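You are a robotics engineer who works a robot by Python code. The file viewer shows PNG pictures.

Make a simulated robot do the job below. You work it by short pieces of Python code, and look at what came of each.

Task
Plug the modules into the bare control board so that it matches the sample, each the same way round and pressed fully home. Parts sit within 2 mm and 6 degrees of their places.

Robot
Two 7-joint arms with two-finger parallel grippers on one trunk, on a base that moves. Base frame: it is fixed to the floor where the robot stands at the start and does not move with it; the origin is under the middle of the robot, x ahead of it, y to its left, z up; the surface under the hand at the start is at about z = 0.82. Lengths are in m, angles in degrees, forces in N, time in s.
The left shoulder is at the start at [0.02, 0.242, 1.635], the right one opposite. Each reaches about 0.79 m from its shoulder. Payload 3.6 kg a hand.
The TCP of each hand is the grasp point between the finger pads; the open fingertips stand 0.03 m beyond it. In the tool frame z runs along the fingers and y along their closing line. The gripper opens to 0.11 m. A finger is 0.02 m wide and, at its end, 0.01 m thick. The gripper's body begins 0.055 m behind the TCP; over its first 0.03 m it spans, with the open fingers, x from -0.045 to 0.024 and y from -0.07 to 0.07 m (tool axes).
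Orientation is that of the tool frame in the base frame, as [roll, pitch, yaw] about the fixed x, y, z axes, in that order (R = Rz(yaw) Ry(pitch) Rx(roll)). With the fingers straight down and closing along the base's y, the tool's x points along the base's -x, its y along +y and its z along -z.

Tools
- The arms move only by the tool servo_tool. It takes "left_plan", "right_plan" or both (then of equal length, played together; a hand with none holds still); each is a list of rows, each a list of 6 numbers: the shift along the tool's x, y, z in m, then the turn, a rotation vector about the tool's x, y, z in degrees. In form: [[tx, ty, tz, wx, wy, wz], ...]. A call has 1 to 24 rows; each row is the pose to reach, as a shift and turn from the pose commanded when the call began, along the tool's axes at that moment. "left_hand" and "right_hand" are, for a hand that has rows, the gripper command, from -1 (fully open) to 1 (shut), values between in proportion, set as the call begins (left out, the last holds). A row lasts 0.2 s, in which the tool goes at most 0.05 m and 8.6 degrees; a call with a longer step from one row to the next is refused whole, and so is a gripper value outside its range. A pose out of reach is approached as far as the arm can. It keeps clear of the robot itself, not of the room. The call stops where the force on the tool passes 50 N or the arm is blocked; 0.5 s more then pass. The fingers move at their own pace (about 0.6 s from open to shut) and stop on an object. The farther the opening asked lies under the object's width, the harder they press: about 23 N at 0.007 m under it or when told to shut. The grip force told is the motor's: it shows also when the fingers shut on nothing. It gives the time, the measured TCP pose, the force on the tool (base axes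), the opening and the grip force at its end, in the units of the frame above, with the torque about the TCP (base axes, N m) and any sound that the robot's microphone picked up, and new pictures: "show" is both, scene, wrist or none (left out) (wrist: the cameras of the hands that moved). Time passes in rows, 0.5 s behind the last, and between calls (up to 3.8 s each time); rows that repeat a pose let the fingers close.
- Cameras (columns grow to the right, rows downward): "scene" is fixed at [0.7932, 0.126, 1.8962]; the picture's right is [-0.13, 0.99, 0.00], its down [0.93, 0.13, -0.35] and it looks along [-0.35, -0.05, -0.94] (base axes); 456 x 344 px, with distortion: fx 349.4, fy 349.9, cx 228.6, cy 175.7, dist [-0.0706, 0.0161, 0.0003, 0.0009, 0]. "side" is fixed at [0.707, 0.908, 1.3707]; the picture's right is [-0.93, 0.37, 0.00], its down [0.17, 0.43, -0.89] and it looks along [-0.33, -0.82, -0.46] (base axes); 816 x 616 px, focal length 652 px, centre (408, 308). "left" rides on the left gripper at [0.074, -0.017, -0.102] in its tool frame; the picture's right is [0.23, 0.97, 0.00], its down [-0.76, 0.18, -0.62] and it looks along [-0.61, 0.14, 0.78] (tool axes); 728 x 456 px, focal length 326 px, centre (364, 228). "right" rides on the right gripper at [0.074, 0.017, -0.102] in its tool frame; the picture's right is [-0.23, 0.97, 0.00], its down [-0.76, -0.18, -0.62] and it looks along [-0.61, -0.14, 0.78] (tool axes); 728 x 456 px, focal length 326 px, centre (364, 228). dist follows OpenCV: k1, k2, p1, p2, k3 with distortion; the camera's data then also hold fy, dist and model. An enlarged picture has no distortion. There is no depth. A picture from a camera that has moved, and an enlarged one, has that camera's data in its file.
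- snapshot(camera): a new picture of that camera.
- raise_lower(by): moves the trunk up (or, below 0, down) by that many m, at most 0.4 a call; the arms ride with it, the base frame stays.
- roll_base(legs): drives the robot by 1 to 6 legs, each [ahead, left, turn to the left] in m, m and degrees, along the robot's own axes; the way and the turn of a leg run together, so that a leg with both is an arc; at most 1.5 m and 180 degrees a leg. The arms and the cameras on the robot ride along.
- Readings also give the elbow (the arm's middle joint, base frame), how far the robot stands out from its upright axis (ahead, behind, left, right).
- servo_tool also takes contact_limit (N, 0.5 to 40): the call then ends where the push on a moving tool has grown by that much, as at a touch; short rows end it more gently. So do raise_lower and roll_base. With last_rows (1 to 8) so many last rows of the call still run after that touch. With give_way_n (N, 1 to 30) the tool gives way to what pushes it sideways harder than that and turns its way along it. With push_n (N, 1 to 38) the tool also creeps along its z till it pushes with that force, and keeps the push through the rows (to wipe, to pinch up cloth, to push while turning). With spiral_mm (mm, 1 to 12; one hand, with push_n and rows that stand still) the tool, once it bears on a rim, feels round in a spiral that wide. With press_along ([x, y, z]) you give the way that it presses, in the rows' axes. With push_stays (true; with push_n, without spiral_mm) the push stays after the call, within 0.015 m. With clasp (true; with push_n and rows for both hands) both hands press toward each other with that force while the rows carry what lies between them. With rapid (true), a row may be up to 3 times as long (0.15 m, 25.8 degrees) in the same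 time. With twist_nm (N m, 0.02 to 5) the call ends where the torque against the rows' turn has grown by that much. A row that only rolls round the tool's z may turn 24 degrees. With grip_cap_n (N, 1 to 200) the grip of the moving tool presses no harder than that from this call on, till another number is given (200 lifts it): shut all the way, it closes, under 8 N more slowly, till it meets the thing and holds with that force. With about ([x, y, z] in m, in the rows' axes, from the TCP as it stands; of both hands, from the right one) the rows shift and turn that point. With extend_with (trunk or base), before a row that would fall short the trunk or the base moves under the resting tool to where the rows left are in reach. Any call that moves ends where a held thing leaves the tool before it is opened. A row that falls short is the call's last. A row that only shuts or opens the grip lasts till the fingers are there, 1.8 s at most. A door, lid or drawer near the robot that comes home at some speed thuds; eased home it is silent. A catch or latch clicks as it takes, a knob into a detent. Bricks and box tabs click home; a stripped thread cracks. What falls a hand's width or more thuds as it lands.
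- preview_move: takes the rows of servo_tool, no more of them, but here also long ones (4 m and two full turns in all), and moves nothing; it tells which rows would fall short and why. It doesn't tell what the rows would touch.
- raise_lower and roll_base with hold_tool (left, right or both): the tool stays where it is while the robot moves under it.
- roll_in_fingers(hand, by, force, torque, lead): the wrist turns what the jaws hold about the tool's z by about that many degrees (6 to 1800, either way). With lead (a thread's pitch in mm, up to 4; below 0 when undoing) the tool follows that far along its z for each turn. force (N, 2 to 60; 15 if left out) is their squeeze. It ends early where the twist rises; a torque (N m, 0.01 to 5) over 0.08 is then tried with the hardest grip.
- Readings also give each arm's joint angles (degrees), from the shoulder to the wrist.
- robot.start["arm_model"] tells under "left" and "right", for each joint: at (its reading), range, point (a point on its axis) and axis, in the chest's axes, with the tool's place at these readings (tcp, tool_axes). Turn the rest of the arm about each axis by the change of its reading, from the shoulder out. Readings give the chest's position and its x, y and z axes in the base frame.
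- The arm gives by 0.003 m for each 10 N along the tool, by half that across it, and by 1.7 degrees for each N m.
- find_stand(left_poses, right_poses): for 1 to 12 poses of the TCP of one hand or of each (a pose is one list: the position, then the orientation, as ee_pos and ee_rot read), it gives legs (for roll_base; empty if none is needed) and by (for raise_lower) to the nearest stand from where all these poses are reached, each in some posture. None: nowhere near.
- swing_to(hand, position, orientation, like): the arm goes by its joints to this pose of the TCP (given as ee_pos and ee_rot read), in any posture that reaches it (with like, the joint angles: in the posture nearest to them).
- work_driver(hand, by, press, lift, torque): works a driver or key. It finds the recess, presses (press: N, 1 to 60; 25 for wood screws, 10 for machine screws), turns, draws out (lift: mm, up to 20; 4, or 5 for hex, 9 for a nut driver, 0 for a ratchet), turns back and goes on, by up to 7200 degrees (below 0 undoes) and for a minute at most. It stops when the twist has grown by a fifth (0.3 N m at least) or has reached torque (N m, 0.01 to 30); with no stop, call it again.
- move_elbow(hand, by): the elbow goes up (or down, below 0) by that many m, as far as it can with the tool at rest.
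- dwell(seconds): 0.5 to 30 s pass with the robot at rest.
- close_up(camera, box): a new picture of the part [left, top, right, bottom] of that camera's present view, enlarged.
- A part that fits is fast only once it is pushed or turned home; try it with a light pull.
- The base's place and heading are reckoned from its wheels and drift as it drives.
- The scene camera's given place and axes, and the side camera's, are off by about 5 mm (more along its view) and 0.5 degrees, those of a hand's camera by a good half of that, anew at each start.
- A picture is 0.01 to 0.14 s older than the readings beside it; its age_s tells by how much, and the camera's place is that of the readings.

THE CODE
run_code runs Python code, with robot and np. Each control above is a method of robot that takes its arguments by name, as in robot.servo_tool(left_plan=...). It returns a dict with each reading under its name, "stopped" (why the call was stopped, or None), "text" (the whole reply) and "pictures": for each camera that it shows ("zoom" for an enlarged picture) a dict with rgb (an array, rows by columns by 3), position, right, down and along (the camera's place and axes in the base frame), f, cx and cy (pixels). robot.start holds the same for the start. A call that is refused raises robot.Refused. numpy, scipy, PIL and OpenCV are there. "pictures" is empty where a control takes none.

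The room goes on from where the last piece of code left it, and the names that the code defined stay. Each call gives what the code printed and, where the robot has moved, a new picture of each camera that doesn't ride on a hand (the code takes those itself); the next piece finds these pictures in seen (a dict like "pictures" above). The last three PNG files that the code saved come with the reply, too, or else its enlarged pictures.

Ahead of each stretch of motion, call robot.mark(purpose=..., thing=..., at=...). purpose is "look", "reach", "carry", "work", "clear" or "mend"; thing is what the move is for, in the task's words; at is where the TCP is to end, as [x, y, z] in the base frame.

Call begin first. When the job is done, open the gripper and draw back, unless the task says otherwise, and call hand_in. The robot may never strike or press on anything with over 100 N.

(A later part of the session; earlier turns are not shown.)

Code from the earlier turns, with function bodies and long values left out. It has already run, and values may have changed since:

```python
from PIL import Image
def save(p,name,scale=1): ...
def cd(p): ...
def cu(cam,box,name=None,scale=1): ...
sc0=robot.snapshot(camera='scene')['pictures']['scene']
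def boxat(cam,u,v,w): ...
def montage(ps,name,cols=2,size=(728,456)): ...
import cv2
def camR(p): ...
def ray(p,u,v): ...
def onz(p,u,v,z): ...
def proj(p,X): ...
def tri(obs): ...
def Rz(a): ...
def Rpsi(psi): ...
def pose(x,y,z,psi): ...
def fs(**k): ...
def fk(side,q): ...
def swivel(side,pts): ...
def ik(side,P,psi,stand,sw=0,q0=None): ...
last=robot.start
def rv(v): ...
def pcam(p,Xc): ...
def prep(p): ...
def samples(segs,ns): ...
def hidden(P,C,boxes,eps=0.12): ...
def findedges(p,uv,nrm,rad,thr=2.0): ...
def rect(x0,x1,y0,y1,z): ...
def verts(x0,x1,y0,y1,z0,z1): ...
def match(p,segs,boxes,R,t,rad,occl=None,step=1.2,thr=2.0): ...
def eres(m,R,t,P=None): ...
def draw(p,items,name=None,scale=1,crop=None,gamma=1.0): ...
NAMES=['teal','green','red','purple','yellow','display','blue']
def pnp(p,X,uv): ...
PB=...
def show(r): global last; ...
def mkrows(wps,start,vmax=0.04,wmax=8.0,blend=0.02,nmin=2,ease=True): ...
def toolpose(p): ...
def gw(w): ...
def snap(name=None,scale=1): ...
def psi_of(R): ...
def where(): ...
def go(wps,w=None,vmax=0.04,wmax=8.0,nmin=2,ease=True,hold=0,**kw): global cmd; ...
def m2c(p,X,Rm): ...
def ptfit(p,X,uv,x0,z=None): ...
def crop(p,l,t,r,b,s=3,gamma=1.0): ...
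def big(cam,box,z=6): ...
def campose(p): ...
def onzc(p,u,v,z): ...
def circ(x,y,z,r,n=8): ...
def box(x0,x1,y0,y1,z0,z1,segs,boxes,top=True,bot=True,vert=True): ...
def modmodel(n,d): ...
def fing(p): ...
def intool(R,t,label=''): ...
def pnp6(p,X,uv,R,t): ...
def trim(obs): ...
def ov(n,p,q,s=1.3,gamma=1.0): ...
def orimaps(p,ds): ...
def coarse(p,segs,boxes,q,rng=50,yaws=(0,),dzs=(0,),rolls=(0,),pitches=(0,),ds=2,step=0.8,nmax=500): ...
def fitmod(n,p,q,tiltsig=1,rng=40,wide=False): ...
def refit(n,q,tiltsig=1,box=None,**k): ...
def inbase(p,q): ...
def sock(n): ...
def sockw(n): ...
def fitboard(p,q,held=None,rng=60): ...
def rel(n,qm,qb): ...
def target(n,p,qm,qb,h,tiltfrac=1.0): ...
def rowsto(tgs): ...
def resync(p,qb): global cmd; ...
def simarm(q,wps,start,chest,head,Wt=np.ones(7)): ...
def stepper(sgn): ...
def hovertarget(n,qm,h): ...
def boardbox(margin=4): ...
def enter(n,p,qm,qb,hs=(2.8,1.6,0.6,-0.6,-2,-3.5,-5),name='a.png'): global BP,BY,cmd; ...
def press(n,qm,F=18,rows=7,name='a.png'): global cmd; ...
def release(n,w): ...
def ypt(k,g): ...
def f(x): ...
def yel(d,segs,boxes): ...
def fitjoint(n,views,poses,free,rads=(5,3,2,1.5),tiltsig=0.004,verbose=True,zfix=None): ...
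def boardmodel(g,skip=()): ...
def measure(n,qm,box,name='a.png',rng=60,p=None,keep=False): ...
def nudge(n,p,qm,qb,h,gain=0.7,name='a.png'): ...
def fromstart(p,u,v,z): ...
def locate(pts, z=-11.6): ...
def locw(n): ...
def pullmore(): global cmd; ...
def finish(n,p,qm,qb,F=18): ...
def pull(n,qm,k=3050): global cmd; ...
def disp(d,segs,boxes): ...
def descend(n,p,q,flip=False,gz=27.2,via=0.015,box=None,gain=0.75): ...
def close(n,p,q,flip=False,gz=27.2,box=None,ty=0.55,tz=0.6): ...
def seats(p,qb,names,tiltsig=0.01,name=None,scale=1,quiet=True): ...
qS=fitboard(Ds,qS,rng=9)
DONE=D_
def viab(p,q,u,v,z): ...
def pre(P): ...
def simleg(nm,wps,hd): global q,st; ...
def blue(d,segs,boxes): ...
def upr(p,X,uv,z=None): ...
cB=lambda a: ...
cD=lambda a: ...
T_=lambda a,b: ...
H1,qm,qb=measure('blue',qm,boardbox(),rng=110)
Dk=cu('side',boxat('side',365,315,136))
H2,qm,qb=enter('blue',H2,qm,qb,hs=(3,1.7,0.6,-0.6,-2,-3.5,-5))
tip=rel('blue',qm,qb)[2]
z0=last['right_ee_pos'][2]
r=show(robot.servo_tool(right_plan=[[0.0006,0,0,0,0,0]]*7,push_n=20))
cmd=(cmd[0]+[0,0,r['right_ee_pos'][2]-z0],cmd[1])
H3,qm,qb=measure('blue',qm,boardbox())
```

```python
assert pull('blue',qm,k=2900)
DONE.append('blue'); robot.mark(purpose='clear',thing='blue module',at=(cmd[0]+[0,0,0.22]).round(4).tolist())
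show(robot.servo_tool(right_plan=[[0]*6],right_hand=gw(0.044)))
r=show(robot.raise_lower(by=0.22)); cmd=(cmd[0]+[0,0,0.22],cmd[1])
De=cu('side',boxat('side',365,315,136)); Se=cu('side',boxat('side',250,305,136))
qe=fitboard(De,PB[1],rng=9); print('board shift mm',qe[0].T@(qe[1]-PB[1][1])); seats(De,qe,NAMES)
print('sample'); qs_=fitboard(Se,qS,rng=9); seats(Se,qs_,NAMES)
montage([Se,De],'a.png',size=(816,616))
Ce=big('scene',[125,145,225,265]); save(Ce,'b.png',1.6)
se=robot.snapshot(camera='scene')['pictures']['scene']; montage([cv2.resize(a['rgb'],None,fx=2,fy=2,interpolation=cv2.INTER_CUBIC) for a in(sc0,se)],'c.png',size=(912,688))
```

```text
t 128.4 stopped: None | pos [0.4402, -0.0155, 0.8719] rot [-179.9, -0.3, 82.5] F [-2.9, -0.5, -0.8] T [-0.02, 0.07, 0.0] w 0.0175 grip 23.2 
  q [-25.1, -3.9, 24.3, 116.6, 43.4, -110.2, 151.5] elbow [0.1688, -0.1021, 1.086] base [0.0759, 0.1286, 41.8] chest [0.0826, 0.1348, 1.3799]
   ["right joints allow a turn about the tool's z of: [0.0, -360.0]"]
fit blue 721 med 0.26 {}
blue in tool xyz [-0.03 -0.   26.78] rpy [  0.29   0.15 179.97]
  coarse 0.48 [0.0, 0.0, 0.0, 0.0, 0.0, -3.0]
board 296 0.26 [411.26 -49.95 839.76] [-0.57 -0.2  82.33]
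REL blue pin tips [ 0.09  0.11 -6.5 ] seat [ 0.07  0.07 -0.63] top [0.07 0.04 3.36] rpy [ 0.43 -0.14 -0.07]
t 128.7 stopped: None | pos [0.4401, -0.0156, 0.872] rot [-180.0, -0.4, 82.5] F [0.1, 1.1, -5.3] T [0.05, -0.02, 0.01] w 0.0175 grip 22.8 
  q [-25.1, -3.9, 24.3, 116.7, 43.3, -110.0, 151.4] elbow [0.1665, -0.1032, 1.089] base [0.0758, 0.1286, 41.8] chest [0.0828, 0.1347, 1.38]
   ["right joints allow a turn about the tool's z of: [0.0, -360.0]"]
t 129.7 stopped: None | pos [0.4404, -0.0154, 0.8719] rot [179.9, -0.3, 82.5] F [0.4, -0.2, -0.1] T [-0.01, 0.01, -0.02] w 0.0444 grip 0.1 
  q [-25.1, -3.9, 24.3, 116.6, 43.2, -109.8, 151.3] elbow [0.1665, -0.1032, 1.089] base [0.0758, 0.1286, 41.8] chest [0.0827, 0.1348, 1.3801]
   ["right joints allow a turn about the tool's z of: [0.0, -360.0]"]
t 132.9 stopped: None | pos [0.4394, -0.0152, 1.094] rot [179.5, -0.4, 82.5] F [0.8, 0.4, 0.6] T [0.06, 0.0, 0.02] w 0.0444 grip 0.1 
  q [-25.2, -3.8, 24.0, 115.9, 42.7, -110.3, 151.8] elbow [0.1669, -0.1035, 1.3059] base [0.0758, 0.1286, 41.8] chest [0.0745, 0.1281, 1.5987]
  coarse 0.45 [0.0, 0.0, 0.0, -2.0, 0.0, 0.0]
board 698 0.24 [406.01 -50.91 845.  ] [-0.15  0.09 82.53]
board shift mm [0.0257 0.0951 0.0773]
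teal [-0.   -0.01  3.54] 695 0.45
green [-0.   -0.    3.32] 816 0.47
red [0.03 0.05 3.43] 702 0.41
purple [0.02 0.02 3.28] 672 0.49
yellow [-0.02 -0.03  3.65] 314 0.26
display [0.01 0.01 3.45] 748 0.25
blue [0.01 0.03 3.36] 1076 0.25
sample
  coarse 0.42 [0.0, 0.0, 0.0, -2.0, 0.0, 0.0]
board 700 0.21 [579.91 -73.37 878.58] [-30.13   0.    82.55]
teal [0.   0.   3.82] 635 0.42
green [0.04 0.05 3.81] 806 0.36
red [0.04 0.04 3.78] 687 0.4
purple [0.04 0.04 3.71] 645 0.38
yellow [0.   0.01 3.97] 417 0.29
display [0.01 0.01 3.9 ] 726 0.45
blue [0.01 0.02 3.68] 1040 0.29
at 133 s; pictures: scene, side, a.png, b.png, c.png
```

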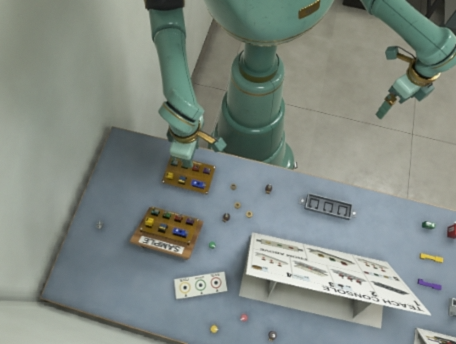

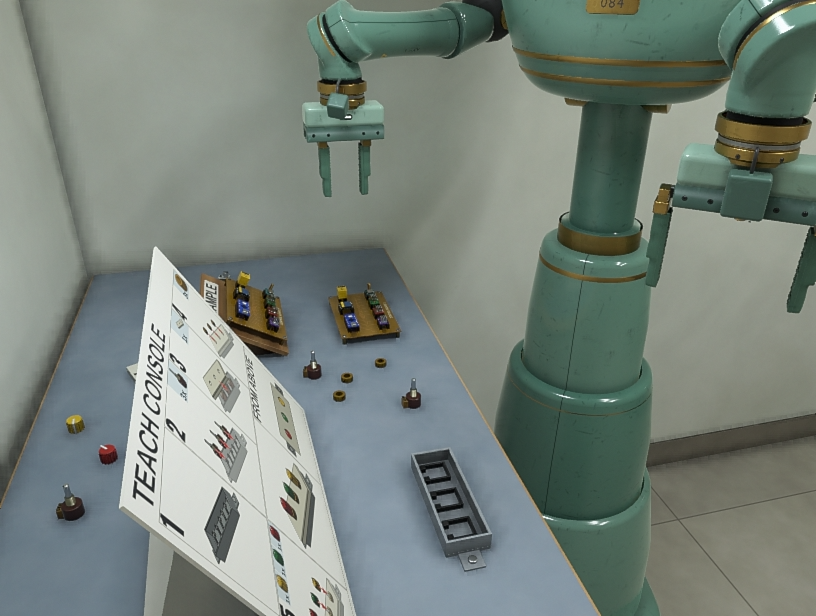

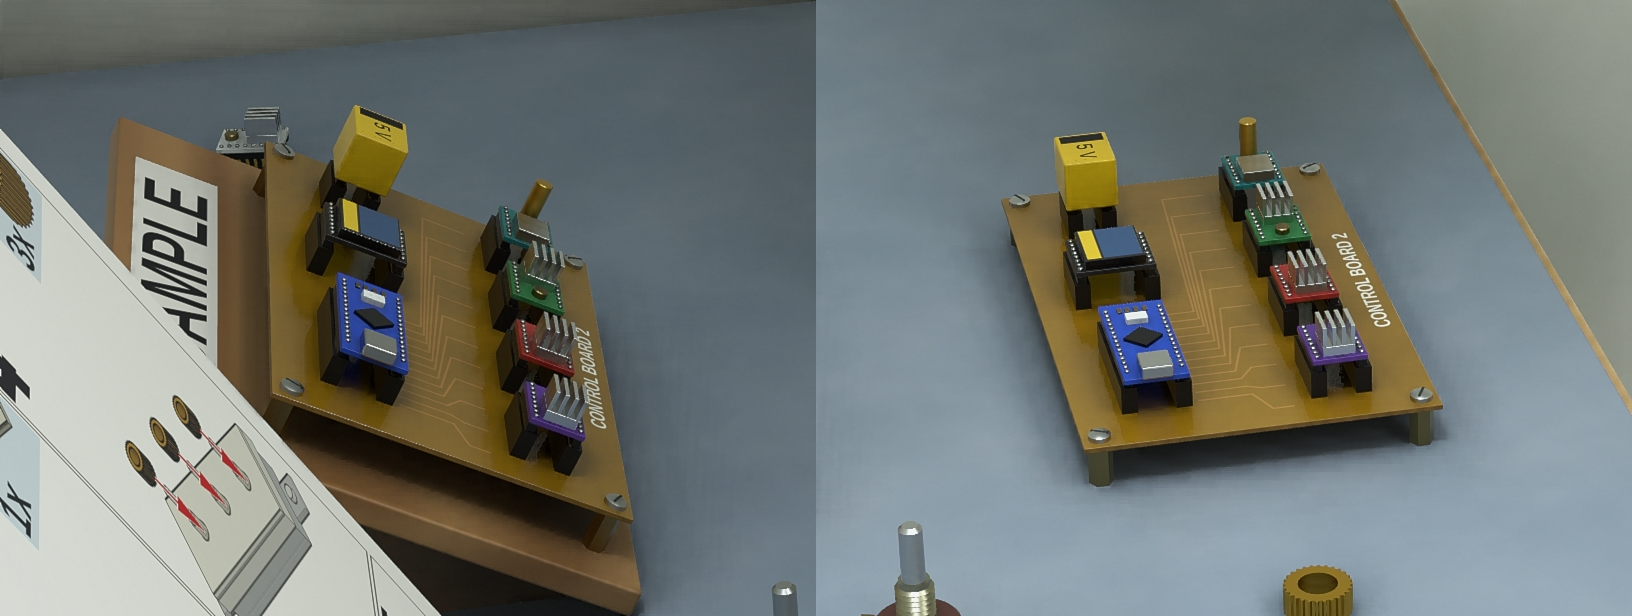

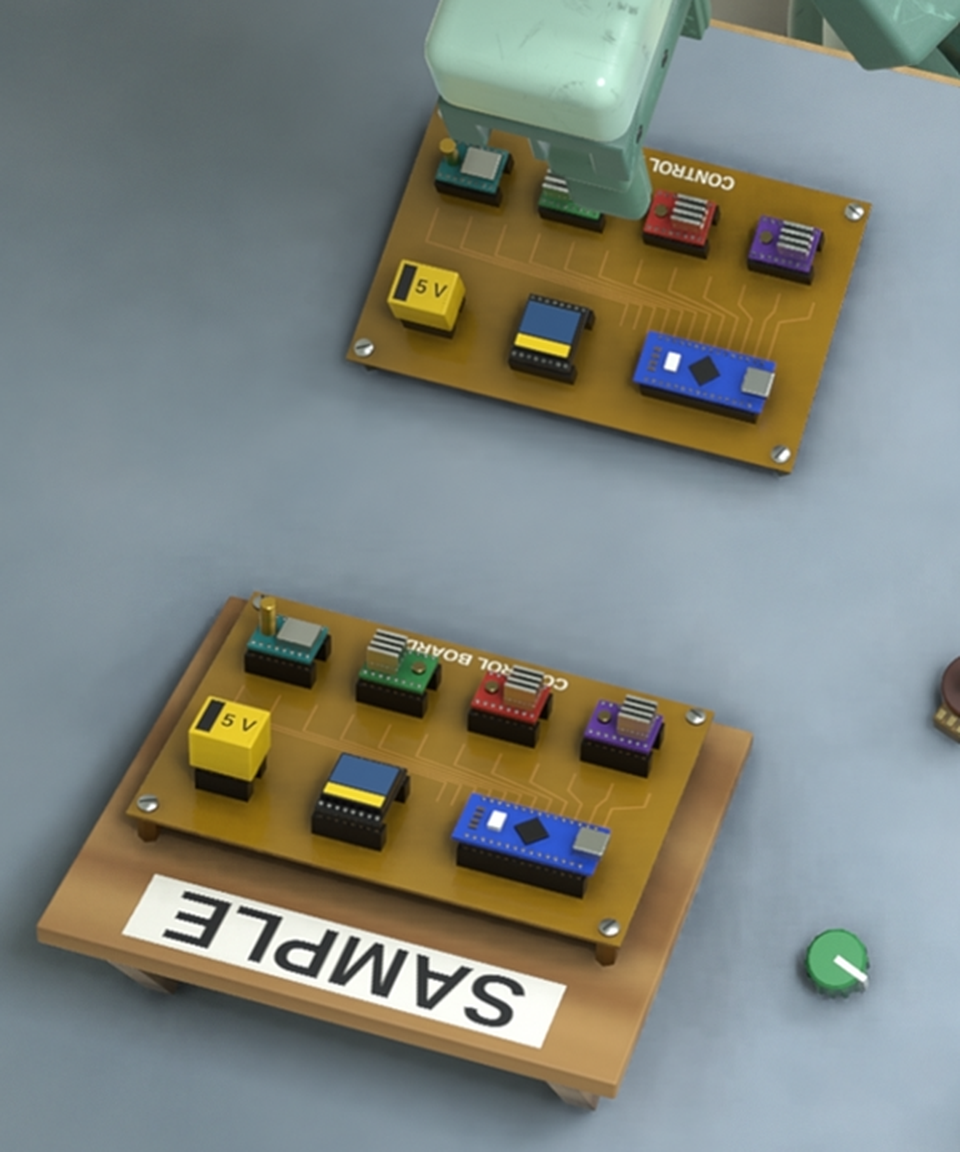

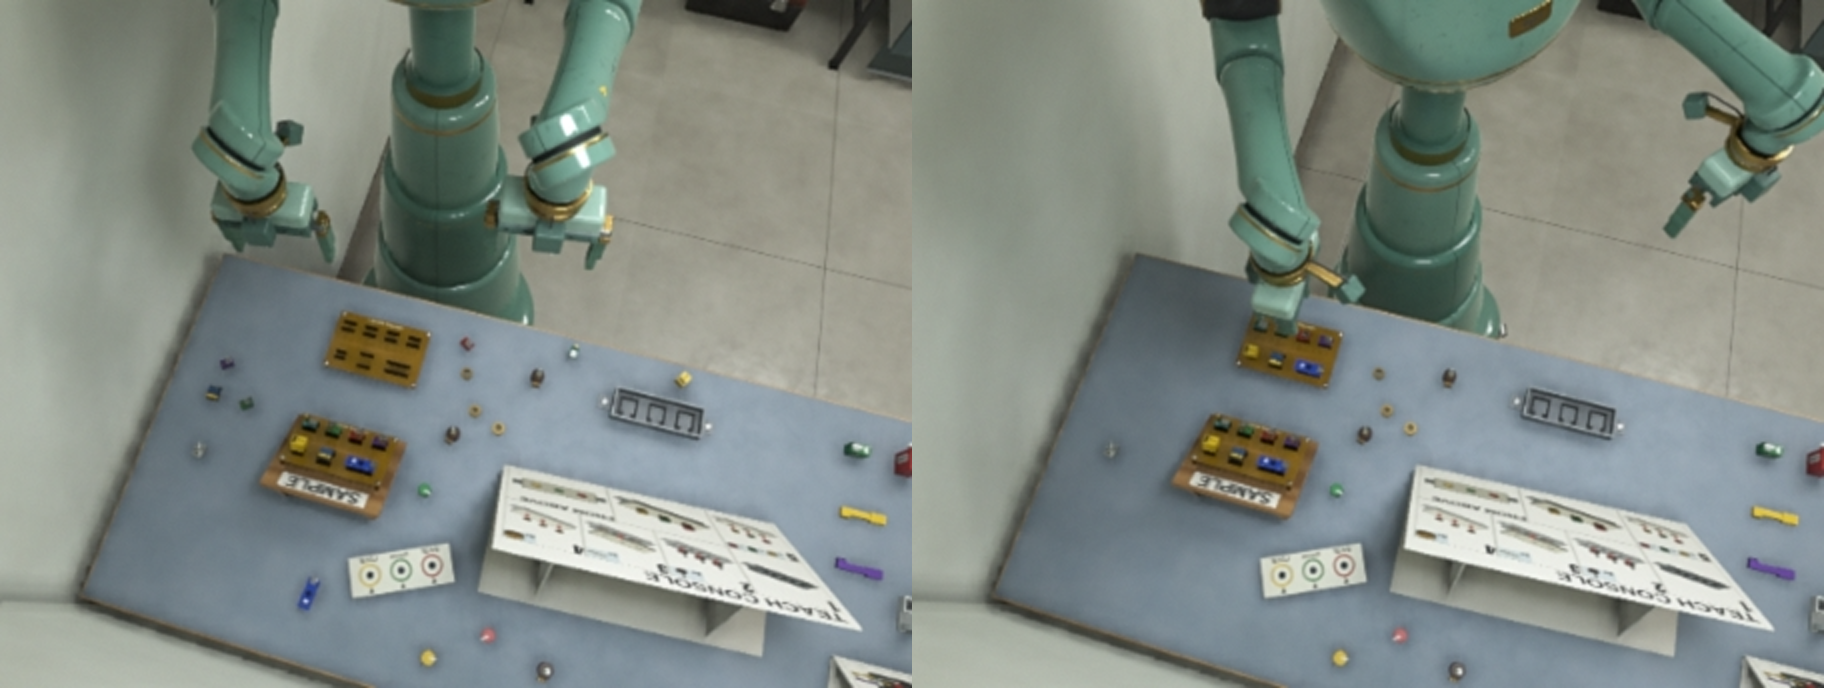

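Request:
hand_in()

```text
Handed in.
```

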